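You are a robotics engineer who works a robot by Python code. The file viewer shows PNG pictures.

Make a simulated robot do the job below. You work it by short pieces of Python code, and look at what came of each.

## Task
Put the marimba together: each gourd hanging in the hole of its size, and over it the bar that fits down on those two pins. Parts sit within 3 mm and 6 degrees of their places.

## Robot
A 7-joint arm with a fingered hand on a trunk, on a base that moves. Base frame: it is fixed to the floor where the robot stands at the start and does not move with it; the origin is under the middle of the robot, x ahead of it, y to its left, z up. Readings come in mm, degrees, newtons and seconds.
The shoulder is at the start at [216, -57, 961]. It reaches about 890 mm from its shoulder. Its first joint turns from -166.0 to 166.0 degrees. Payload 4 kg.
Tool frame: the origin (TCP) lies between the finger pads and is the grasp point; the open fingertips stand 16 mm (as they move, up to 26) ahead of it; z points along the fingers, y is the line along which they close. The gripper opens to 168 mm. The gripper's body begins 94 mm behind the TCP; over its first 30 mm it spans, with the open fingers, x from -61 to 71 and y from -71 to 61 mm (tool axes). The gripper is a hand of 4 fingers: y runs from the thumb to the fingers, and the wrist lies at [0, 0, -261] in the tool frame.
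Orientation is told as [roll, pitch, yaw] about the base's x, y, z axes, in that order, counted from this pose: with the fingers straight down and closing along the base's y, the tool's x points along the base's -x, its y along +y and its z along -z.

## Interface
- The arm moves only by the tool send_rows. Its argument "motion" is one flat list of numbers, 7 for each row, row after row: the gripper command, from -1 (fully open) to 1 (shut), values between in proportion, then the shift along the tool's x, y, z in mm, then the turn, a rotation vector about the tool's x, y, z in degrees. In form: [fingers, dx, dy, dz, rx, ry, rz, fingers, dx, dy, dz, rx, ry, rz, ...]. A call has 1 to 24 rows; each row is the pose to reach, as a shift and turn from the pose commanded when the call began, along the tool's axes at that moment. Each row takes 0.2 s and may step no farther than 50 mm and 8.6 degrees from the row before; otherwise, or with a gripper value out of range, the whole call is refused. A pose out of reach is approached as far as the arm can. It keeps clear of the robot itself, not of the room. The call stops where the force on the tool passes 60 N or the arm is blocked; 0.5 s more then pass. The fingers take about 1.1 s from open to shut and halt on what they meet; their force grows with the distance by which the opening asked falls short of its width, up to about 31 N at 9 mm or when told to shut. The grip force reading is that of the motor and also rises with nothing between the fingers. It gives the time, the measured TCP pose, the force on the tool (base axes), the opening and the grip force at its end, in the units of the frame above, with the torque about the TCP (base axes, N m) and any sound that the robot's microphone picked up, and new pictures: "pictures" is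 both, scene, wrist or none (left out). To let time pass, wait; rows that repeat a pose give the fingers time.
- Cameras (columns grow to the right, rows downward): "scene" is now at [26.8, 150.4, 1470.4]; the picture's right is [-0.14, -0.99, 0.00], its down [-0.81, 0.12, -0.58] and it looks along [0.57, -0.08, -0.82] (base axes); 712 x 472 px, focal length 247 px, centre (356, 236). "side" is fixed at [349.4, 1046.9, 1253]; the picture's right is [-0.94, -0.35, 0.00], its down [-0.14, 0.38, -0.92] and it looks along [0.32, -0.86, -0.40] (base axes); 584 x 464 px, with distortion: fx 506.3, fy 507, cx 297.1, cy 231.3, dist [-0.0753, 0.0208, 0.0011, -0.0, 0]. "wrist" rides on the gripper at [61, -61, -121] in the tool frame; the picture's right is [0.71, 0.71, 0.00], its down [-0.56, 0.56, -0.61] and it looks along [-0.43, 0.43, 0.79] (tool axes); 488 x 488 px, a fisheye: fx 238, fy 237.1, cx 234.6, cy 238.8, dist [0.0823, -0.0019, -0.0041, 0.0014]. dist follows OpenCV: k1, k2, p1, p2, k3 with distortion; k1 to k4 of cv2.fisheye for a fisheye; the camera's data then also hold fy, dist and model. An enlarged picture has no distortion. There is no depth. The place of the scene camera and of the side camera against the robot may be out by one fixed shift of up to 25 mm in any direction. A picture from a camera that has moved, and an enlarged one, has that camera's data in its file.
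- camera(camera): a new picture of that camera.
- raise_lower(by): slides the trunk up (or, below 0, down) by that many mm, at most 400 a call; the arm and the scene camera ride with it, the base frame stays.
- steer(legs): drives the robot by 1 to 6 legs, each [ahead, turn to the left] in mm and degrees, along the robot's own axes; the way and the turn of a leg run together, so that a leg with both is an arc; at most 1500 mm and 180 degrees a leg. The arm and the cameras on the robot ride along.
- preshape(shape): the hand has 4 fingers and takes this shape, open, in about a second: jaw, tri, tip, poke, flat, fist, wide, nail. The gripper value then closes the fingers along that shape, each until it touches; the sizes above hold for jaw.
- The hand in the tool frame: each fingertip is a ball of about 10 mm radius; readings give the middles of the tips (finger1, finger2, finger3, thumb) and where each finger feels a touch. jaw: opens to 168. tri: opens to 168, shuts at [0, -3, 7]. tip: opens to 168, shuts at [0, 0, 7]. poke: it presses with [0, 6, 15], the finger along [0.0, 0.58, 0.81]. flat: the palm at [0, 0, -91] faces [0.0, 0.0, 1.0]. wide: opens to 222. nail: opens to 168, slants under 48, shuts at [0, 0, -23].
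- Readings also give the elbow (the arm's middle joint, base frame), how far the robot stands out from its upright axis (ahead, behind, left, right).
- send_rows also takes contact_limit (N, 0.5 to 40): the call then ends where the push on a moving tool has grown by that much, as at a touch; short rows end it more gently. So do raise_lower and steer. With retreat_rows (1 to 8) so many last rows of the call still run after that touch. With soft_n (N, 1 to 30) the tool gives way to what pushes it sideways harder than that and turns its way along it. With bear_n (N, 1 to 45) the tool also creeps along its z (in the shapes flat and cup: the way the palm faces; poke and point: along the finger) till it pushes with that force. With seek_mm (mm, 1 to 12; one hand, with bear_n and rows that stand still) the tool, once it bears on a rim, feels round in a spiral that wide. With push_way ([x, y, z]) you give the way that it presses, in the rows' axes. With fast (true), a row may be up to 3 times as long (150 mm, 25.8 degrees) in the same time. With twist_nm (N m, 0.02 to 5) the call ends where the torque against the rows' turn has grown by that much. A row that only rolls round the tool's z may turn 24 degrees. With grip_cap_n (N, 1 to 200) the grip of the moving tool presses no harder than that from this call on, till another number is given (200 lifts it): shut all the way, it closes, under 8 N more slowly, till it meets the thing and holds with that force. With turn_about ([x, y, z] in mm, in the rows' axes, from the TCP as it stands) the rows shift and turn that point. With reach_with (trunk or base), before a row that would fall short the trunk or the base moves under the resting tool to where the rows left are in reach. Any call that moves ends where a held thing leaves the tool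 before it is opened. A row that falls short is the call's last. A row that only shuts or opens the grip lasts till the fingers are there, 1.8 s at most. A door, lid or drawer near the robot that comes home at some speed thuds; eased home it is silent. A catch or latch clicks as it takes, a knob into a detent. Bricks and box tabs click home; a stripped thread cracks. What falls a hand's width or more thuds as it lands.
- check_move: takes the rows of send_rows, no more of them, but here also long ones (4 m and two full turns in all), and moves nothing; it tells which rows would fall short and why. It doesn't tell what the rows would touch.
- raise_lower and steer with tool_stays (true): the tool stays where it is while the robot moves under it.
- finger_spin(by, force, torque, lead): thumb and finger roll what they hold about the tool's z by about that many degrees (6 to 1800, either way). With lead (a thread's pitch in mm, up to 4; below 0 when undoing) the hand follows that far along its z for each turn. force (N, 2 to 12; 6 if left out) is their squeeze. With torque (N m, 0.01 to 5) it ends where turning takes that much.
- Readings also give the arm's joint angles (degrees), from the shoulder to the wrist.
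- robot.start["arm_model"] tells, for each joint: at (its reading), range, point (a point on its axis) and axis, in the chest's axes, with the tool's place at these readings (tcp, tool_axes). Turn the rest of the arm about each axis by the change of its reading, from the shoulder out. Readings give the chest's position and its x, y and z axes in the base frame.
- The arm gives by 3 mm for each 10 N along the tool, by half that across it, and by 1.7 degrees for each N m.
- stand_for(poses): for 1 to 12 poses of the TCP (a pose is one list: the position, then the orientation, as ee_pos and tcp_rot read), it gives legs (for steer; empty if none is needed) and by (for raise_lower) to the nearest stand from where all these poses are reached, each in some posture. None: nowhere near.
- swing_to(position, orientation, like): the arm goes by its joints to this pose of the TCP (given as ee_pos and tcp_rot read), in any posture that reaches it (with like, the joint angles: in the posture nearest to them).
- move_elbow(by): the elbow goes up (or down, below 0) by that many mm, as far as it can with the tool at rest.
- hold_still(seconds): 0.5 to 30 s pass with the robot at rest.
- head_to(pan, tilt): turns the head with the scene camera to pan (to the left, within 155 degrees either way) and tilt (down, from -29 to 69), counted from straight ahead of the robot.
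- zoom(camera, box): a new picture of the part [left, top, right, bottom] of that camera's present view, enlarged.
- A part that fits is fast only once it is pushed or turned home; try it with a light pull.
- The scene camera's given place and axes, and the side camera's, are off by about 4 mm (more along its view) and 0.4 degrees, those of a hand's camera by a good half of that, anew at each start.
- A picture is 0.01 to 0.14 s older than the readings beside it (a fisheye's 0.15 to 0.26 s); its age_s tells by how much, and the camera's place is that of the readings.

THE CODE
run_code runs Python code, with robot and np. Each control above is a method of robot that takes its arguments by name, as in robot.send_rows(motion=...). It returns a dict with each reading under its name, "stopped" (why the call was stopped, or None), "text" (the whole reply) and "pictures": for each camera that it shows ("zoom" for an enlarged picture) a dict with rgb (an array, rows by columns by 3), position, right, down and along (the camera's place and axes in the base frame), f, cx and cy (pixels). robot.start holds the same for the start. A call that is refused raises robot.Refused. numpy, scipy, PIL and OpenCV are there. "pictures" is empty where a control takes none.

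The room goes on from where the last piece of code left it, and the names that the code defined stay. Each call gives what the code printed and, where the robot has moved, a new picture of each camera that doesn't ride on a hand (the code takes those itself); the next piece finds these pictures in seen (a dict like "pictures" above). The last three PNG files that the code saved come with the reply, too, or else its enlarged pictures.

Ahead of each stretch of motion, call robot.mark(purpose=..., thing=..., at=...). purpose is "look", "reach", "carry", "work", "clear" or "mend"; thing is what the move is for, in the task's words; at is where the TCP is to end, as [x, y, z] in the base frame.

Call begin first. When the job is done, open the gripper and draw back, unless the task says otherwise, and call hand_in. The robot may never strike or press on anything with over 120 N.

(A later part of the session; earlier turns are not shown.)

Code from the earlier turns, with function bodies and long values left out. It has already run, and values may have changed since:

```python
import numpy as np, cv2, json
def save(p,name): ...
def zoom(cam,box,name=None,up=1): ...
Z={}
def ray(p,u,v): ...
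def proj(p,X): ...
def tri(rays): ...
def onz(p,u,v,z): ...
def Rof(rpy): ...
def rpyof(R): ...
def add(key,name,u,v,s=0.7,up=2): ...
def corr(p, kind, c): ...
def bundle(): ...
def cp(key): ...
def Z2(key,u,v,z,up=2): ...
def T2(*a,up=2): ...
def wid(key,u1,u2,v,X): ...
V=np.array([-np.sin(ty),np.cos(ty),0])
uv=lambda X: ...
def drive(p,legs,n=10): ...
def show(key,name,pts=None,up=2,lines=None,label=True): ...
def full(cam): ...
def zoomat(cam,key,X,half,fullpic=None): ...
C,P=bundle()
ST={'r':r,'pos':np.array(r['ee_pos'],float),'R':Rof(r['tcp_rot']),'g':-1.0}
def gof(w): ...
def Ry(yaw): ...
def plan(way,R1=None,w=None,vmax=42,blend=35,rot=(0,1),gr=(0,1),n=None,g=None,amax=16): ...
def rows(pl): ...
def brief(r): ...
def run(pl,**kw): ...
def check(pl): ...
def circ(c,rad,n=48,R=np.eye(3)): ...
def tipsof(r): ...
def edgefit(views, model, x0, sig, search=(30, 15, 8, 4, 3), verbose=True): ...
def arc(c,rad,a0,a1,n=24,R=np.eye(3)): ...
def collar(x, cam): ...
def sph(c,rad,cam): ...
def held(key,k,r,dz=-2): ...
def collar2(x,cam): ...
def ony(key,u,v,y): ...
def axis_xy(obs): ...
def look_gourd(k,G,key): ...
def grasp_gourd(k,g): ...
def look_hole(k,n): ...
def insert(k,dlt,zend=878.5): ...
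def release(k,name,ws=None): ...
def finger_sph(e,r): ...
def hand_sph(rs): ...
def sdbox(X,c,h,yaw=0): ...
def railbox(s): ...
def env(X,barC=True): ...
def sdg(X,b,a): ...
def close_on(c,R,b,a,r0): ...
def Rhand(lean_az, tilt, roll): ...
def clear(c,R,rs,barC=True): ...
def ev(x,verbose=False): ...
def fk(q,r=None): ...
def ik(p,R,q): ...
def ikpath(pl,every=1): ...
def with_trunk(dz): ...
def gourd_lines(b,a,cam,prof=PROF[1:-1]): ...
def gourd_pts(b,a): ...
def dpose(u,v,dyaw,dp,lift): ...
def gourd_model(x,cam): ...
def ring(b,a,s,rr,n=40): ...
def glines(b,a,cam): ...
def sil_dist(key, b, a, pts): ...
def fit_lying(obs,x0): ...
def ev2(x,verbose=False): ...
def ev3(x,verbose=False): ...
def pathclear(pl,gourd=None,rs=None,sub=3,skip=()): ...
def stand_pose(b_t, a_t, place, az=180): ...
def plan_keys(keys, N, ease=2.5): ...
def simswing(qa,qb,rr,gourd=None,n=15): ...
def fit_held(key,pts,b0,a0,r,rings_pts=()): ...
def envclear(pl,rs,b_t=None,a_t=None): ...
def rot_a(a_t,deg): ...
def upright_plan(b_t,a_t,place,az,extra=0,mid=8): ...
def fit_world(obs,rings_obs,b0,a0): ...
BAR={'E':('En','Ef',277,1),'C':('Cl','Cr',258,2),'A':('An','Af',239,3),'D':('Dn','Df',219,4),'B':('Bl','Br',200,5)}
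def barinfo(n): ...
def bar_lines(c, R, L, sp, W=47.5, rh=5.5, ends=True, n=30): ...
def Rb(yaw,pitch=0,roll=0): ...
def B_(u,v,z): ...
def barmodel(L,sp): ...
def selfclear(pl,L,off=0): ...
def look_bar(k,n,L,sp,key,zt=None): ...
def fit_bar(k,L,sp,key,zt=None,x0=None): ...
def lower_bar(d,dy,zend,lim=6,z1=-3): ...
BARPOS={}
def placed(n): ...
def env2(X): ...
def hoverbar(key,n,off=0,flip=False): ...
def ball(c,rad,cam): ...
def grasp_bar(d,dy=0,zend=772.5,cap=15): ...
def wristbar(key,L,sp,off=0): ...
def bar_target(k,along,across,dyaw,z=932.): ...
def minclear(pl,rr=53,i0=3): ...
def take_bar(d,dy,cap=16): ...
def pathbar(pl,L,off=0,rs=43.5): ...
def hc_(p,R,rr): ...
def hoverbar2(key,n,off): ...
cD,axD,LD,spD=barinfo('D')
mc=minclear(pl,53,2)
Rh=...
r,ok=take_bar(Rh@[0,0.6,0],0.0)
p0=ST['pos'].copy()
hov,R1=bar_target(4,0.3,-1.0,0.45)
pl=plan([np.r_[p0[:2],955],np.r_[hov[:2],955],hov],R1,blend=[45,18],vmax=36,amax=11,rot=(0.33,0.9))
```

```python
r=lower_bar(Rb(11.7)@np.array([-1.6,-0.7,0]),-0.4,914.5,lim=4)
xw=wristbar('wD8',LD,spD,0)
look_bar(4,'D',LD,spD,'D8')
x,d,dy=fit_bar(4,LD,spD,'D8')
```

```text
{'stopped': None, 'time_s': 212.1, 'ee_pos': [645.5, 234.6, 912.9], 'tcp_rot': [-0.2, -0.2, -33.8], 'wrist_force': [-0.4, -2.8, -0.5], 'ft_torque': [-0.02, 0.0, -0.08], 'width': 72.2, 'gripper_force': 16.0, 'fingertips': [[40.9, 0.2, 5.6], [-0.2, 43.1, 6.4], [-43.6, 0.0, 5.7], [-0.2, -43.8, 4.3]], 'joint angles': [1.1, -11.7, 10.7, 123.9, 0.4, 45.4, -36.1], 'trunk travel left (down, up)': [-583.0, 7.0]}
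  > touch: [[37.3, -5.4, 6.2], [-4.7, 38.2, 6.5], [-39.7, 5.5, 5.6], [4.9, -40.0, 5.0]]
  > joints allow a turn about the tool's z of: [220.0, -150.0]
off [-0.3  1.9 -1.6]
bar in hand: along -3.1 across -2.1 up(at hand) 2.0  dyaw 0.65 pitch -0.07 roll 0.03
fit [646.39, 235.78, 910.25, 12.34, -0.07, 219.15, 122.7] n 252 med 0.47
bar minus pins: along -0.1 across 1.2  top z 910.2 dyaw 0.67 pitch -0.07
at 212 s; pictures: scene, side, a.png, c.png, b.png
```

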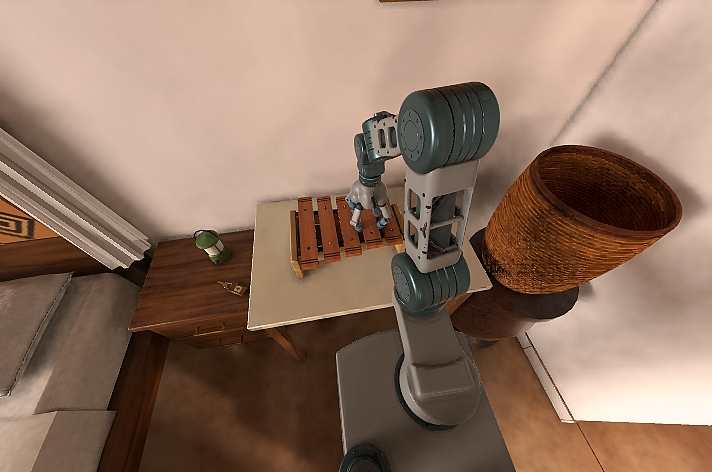

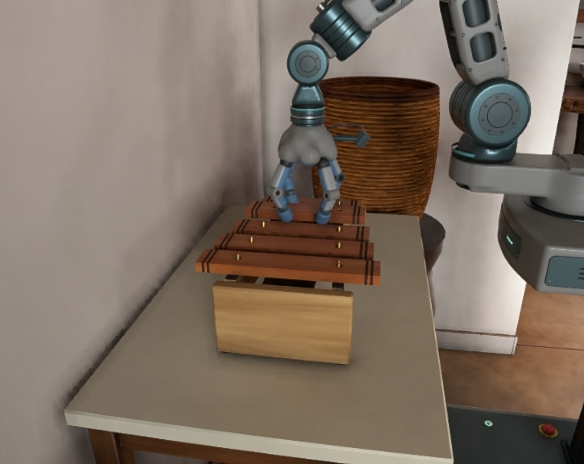

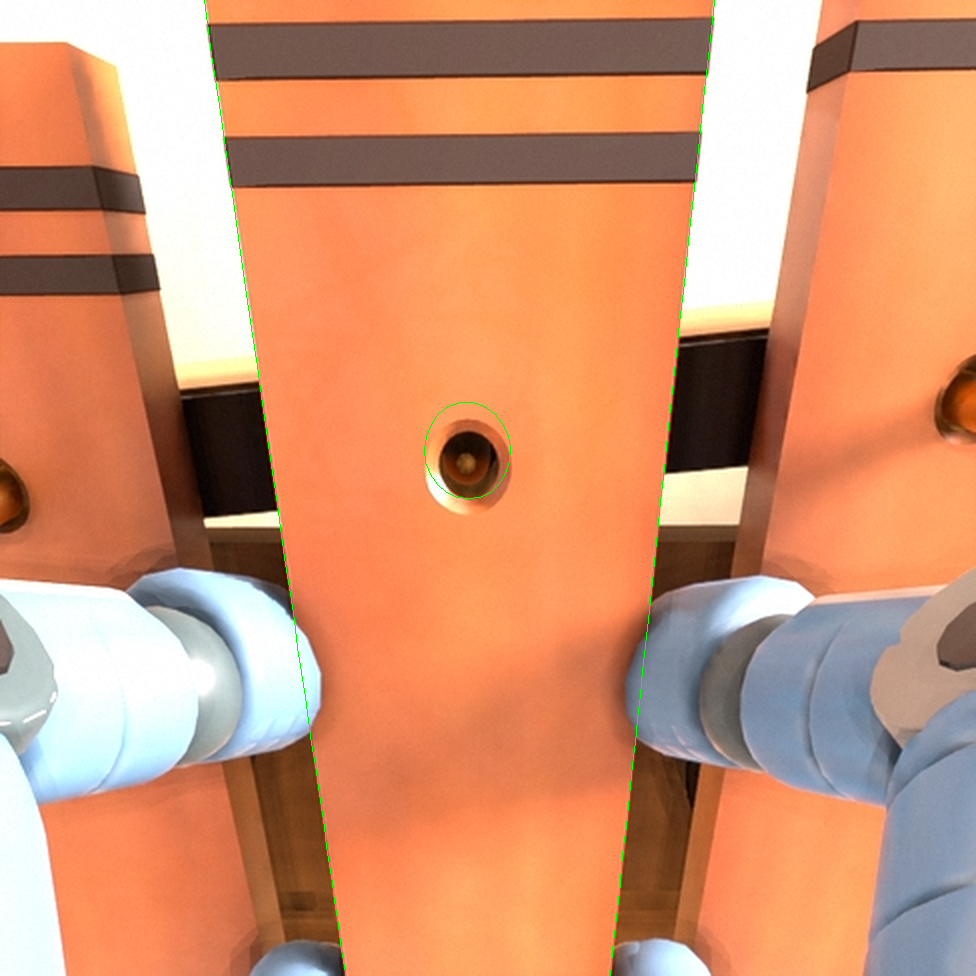

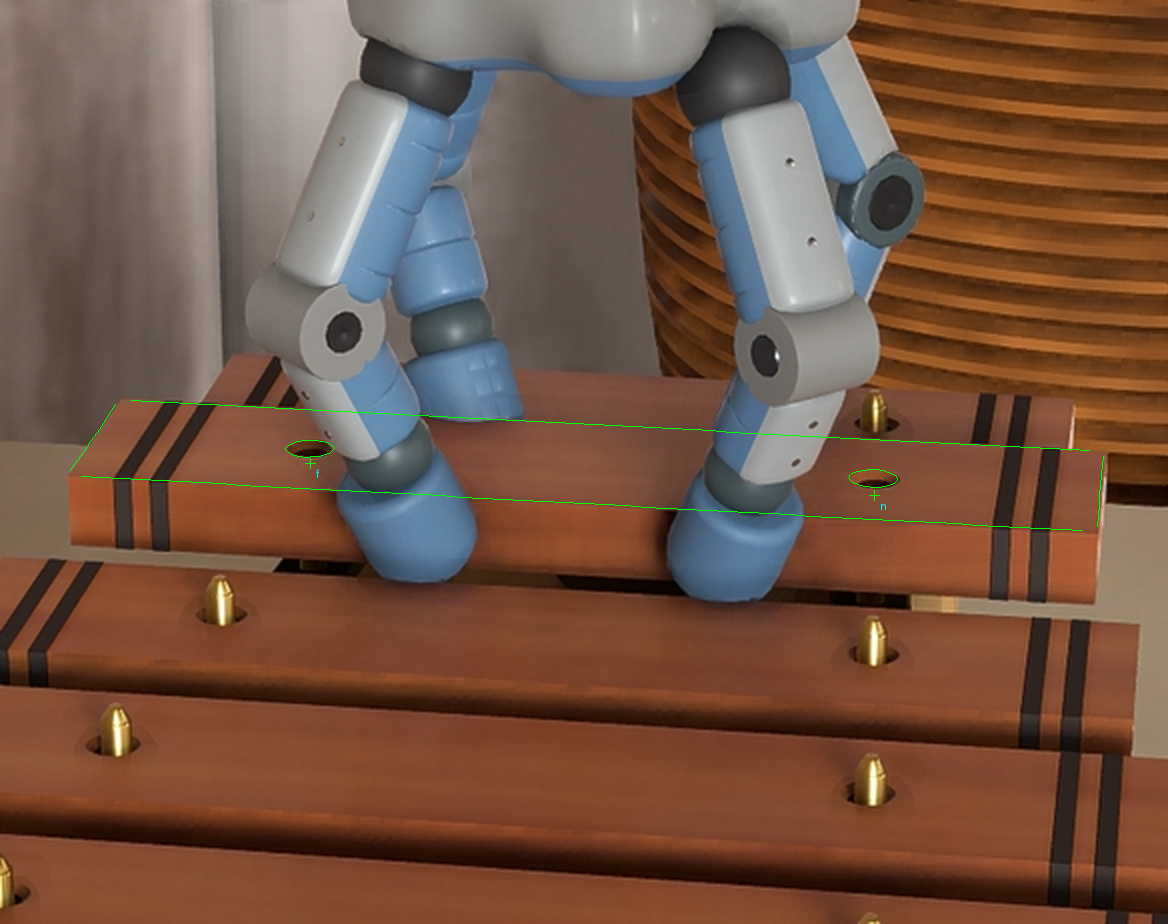

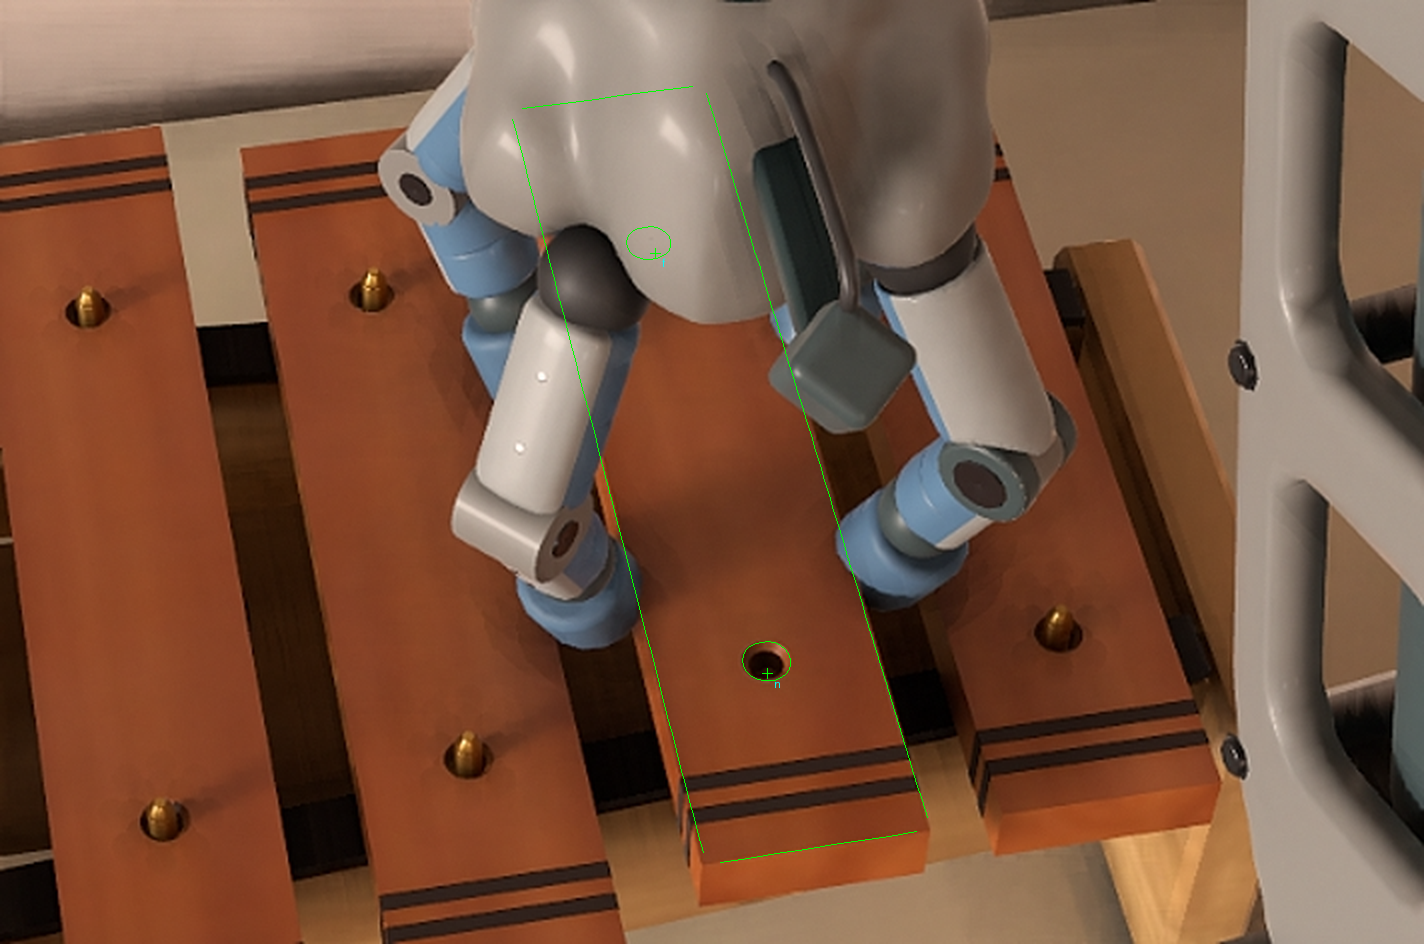

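```python
robot.mark(purpose='clear',thing='second shortest bar',at=(ST['pos']+[0,0,45]).tolist())
p0=ST['pos'].copy()
r=run([(p0+[0,0,1.5],ST['R'],gof(77)),(p0+[0,0,4],ST['R'],gof(82))])
look_bar(4,'D',LD,spD,'D9',zt=897.8)
x,d,dy=fit_bar(4,LD,spD,'D9',zt=897.8)
```

```text
{'stopped': None, 'time_s': 213.0, 'ee_pos': [646.4, 233.9, 917.5], 'tcp_rot': [-0.1, -0.2, -33.6], 'wrist_force': [0.1, -0.7, 0.1], 'ft_torque': [-0.02, 0.02, -0.01], 'width': 79.6, 'gripper_force': 0.2, 'fingertips': [[47.0, 0.5, 6.0], [-1.0, 47.6, 6.0], [-48.0, 0.0, 5.8], [-0.4, -48.9, 5.7]], 'joint angles': [1.1, -11.7, 10.2, 123.7, 0.3, 46.1, -36.3], 'trunk travel left (down, up)': [-583.0, 7.0]}
  > joints allow a turn about the tool's z of: [220.0, -150.0]
off [ 0.6  1.2 -1. ]
fit [647.58, 233.71, 897.71, 11.53, 0.06, 219.78, 123.18] n 270 med 0.43
bar minus pins: along 0.7 across -1.1  top z 897.7 dyaw -0.14 pitch 0.06
at 213 s; pictures: scene, side, c.png, b.png
```

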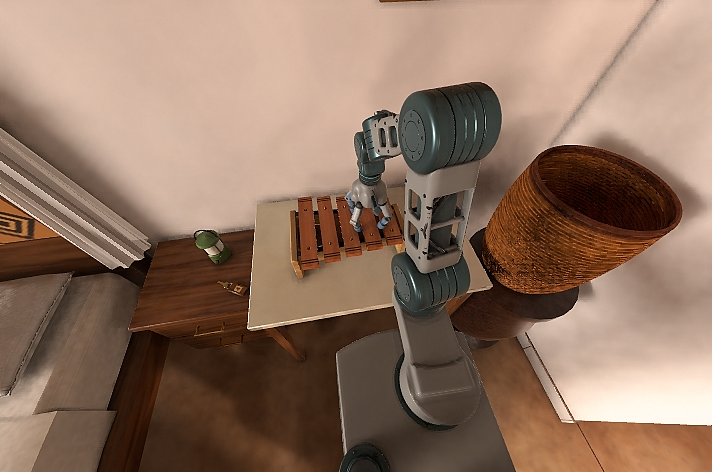

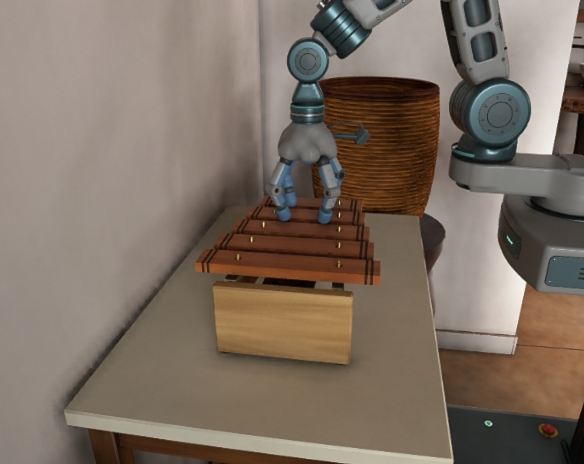

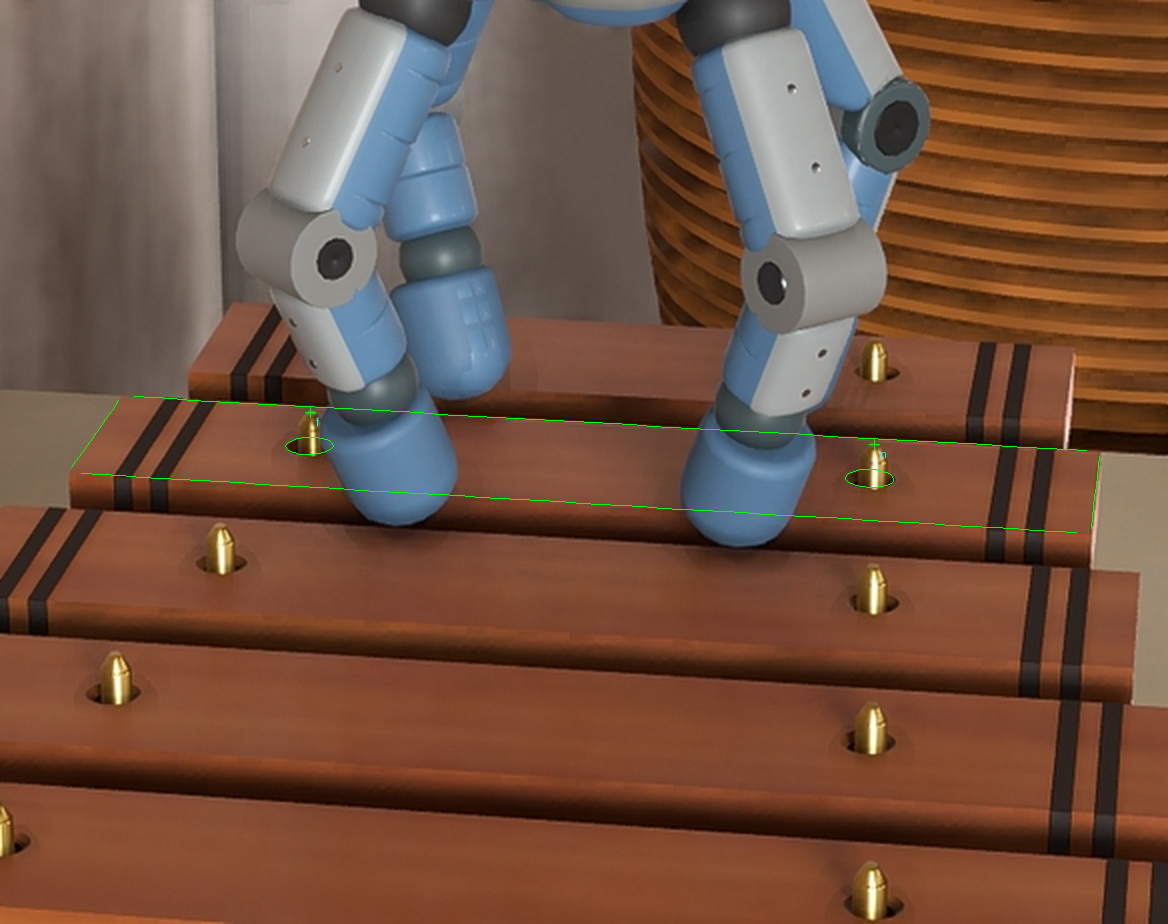

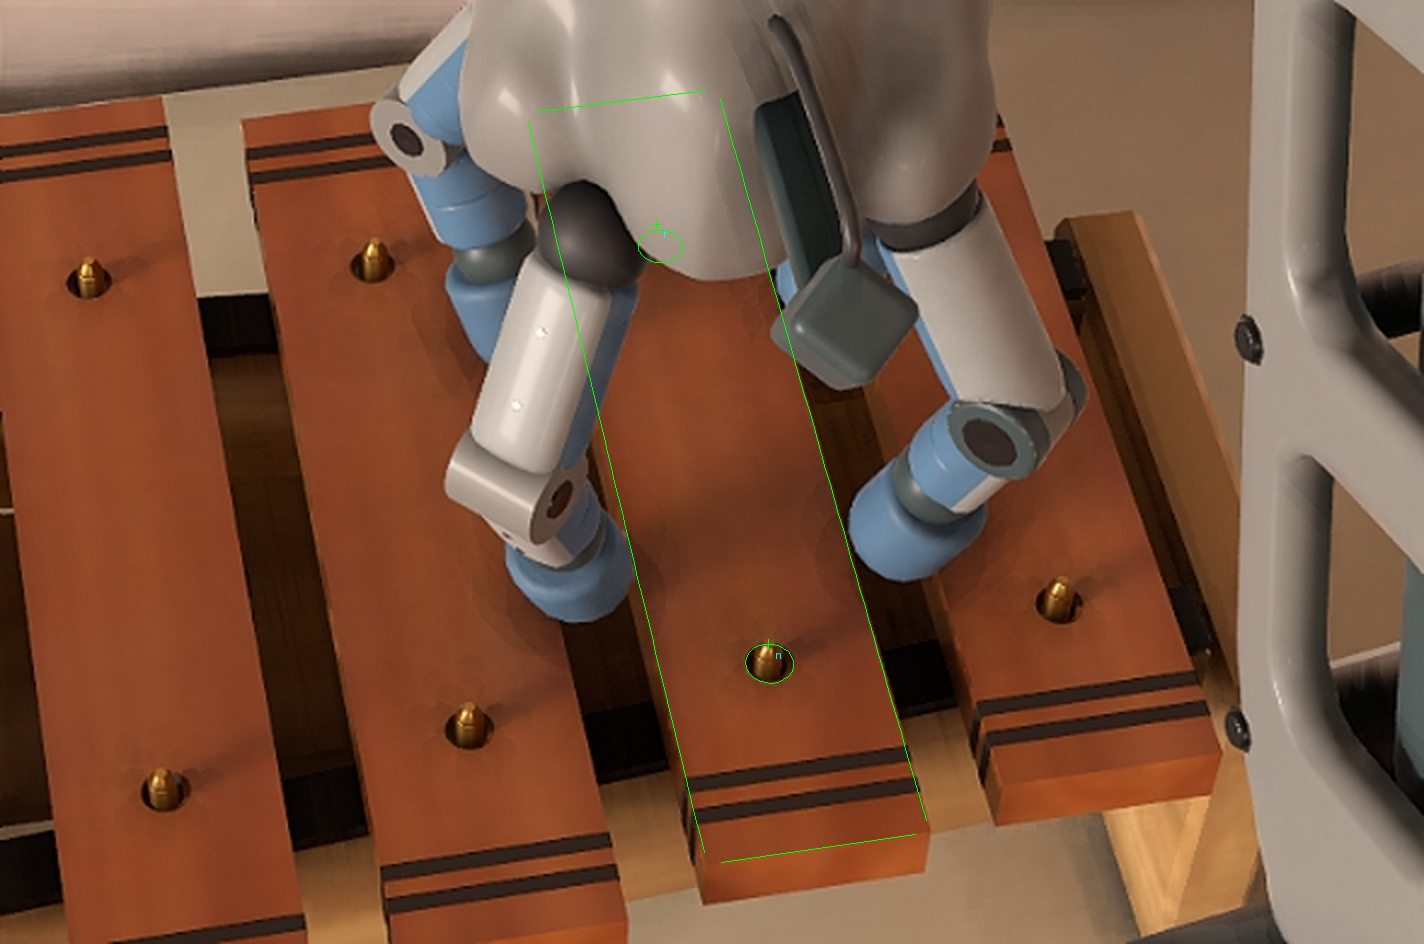

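```python
placed('D')
end=B_(625,-95,1055)
robot.mark(purpose='clear',thing='marimba',at=end.tolist())
pl=plan([ST['pos']+[0,0,85],end],w=140,blend=45,gr=(0.25,0.95),vmax=42,amax=14)
check(pl); pathclear(pl)
r=run(pl)
for n,(a,b,L,k) in BAR.items():
    sp=np.linalg.norm(P[f'pf{k}']-P[f'pn{k}']); look_bar(k,n,L+0.5,sp,'F'+n,zt=897.8); print(n,end=' '); fit_bar(k,L+0.5,sp,'F'+n,zt=897.8)
pp=np.array([P[k] for k in P if k[:2] in('pf','pn')])
zoomat('scene','sZ',pp,26); show('sZ','b.png')
zoomat('side','dZ',pp,48); show('dZ','c.png')
Z['wZ']=full('wrist'); show('wZ','a.png')
```

```text
11 rows every row is in reach
fingertips at the last pose, as now bent (base frame): [[593.0, 56.0, 1048.0], [659.0, 69.0, 1048.0], [672.0, 3.0, 1048.0], [605.0, -11.0, 1048.0]]
{'railf': (24.9, 0), 'railn': (23.6, 0), 'pins': (17.7, 0), 'barA': (7.0, 0), 'barB': (6.2, 0), 'barD': (9.6, 0)}
{'stopped': None, 'time_s': 215.6, 'ee_pos': [631.6, 28.5, 1054.4], 'tcp_rot': [0.0, 0.1, -34.2], 'wrist_force': [0.4, -1.0, 0.7], 'ft_torque': [-0.01, 0.0, 0.01], 'width': 141.3, 'gripper_force': 0.0, 'fingertips': [[79.5, -1.3, 7.3], [0.5, 78.8, 7.4], [-78.2, 0.2, 6.6], [0.1, -79.9, 7.7]], 'joint angles': [23.7, -7.2, -7.7, 114.5, -0.1, 73.2, -62.5], 'trunk travel left (down, up)': [-583.0, 7.0]}
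  > joints allow a turn about the tool's z of: [250.0, -120.0]
off [ 0.1 -0.1 -0.6]
E fit [605.86, 428.77, 897.98, 11.85, -0.04, 278.58, 155.89] n 321 med 0.28
bar minus pins: along -0.4 across 0.4  top z 898.0 dyaw 0.31 pitch -0.04
C fit [620.52, 364.36, 897.96, 12.11, -0.02, 258.9, 145.24] n 324 med 0.38
bar minus pins: along 0.8 across 0.3  top z 898.0 dyaw 0.35 pitch -0.02
A fit [633.15, 299.66, 897.87, 11.96, -0.01, 239.55, 134.23] n 295 med 0.28
bar minus pins: along 0.0 across 0.4  top z 897.9 dyaw 0.27 pitch -0.01
D fit [647.52, 234.02, 897.89, 11.66, -0.03, 219.8, 123.33] n 323 med 0.47
bar minus pins: along 0.7 across -0.8  top z 897.9 dyaw -0.01 pitch -0.03
B fit [659.83, 169.23, 897.81, 11.73, -0.05, 200.22, 112.07] n 304 med 0.38
bar minus pins: along -0.5 across -0.5  top z 897.8 dyaw 0.01 pitch -0.05
at 216 s; pictures: scene, side, b.png, c.png, a.png
```

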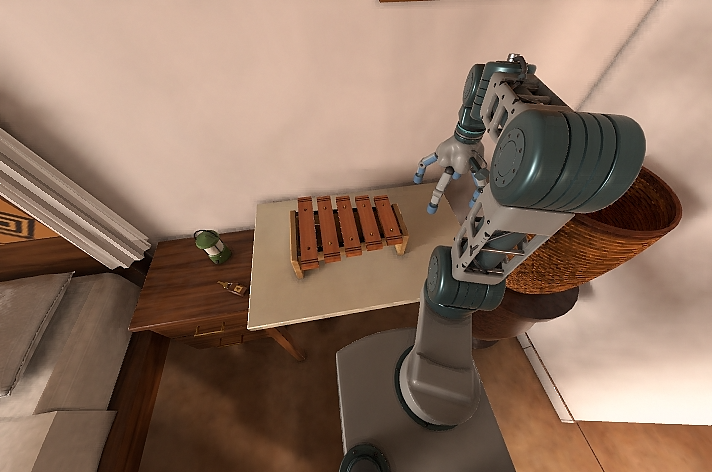

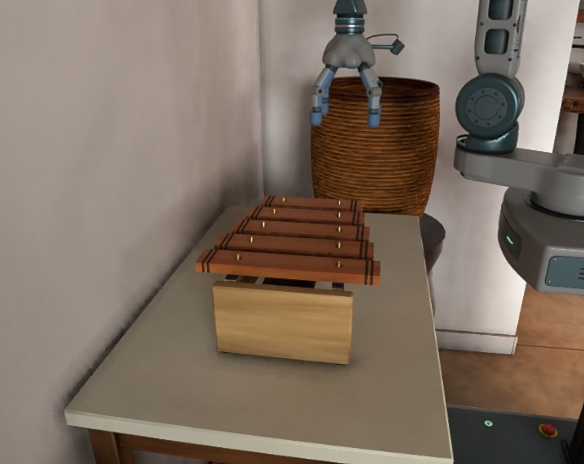

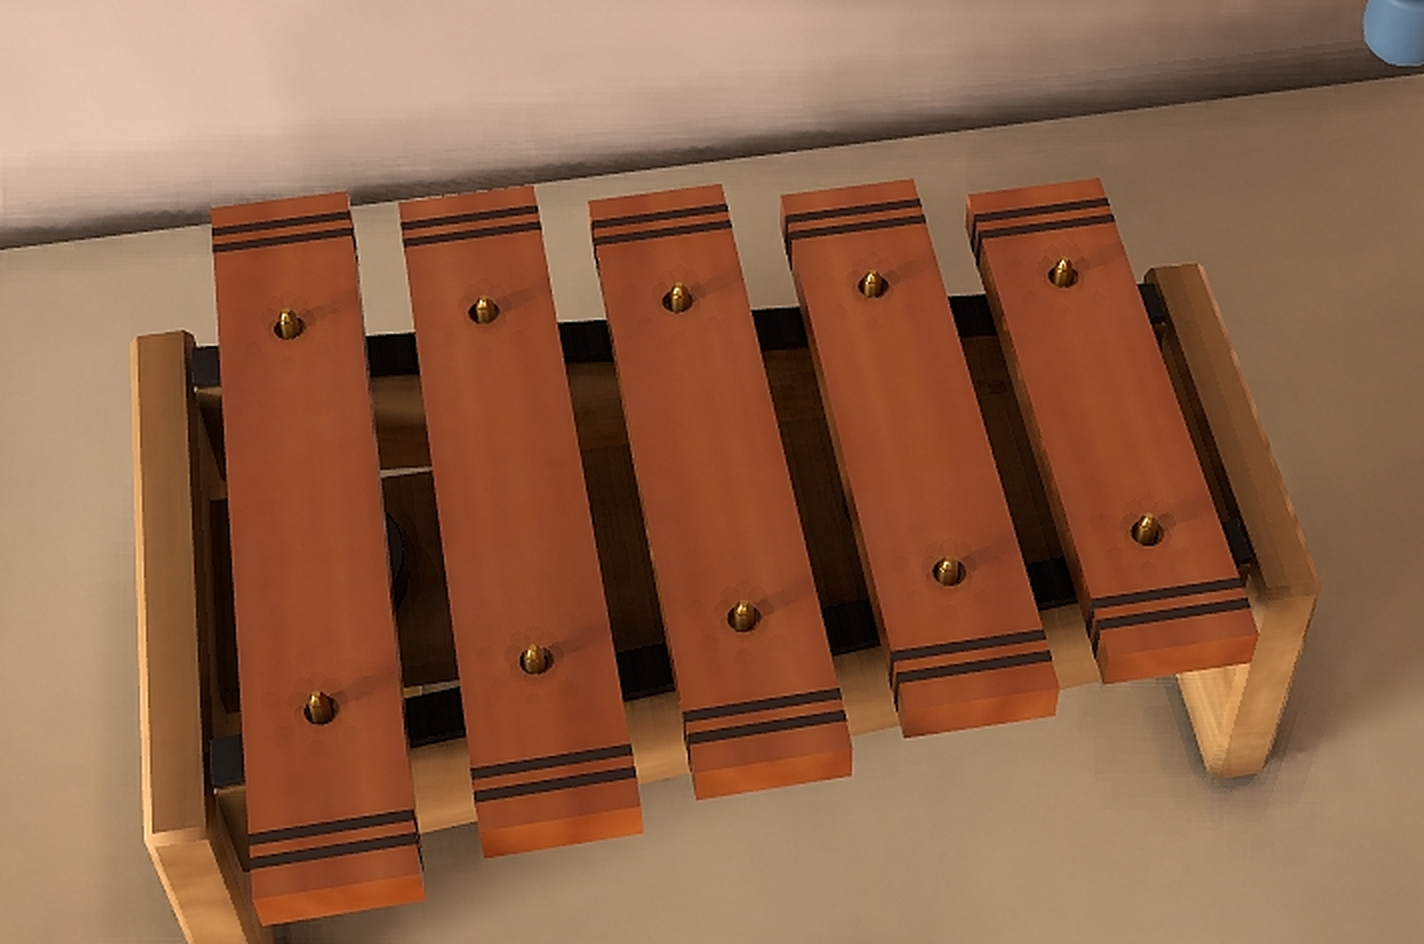

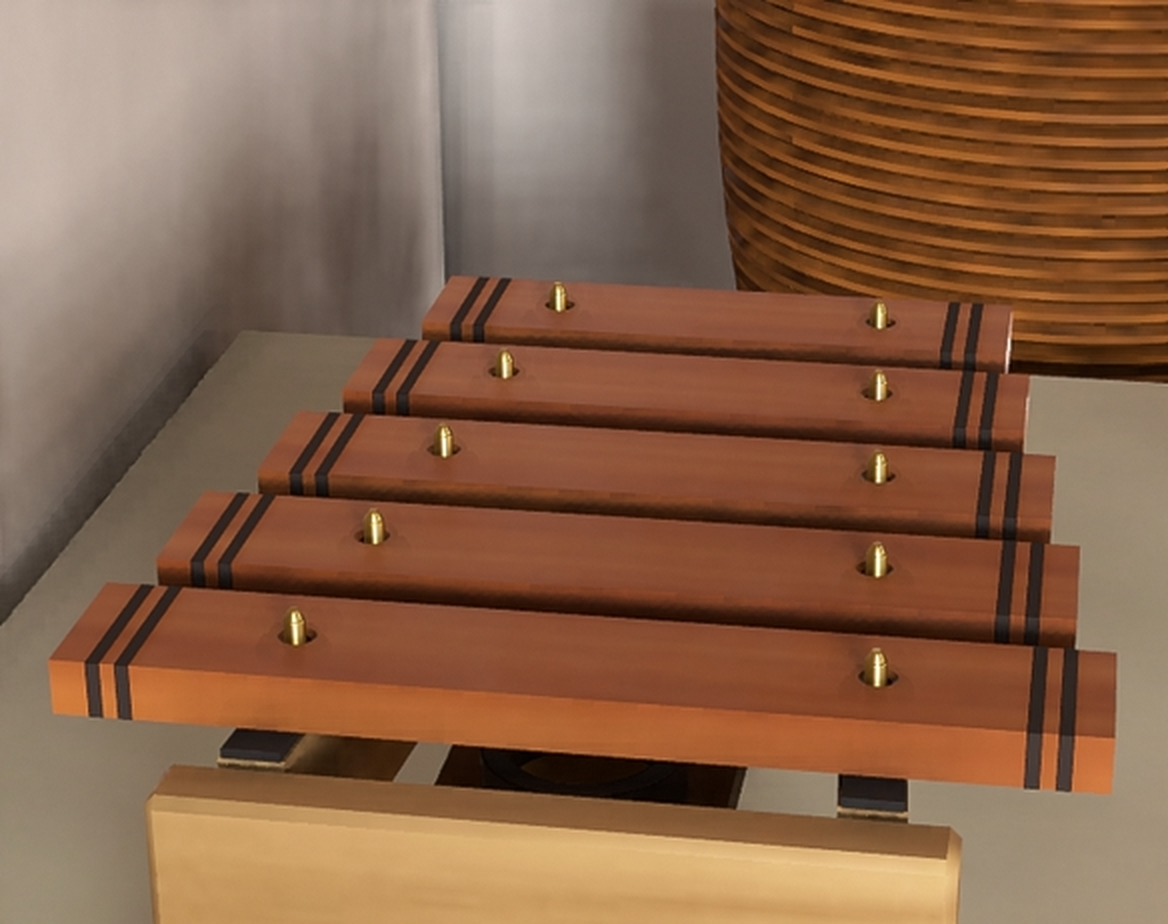

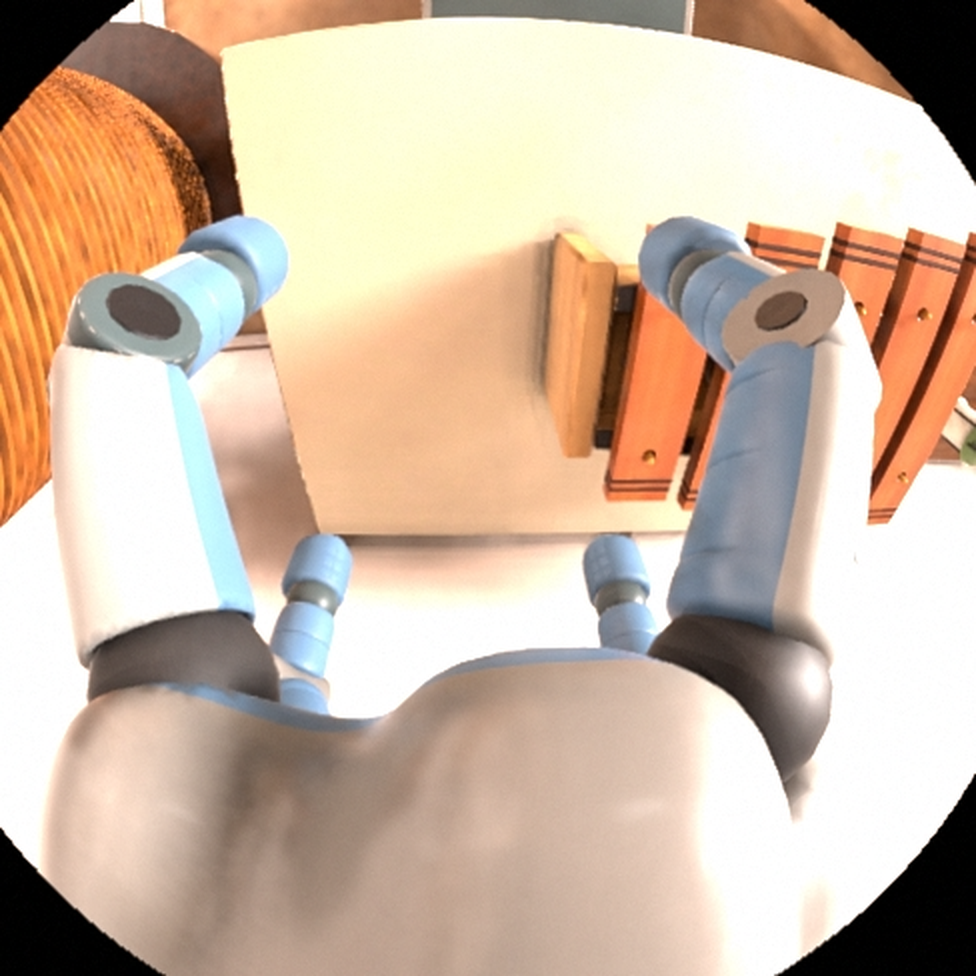

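Request:
hand_in()

```text
Handed in.
```

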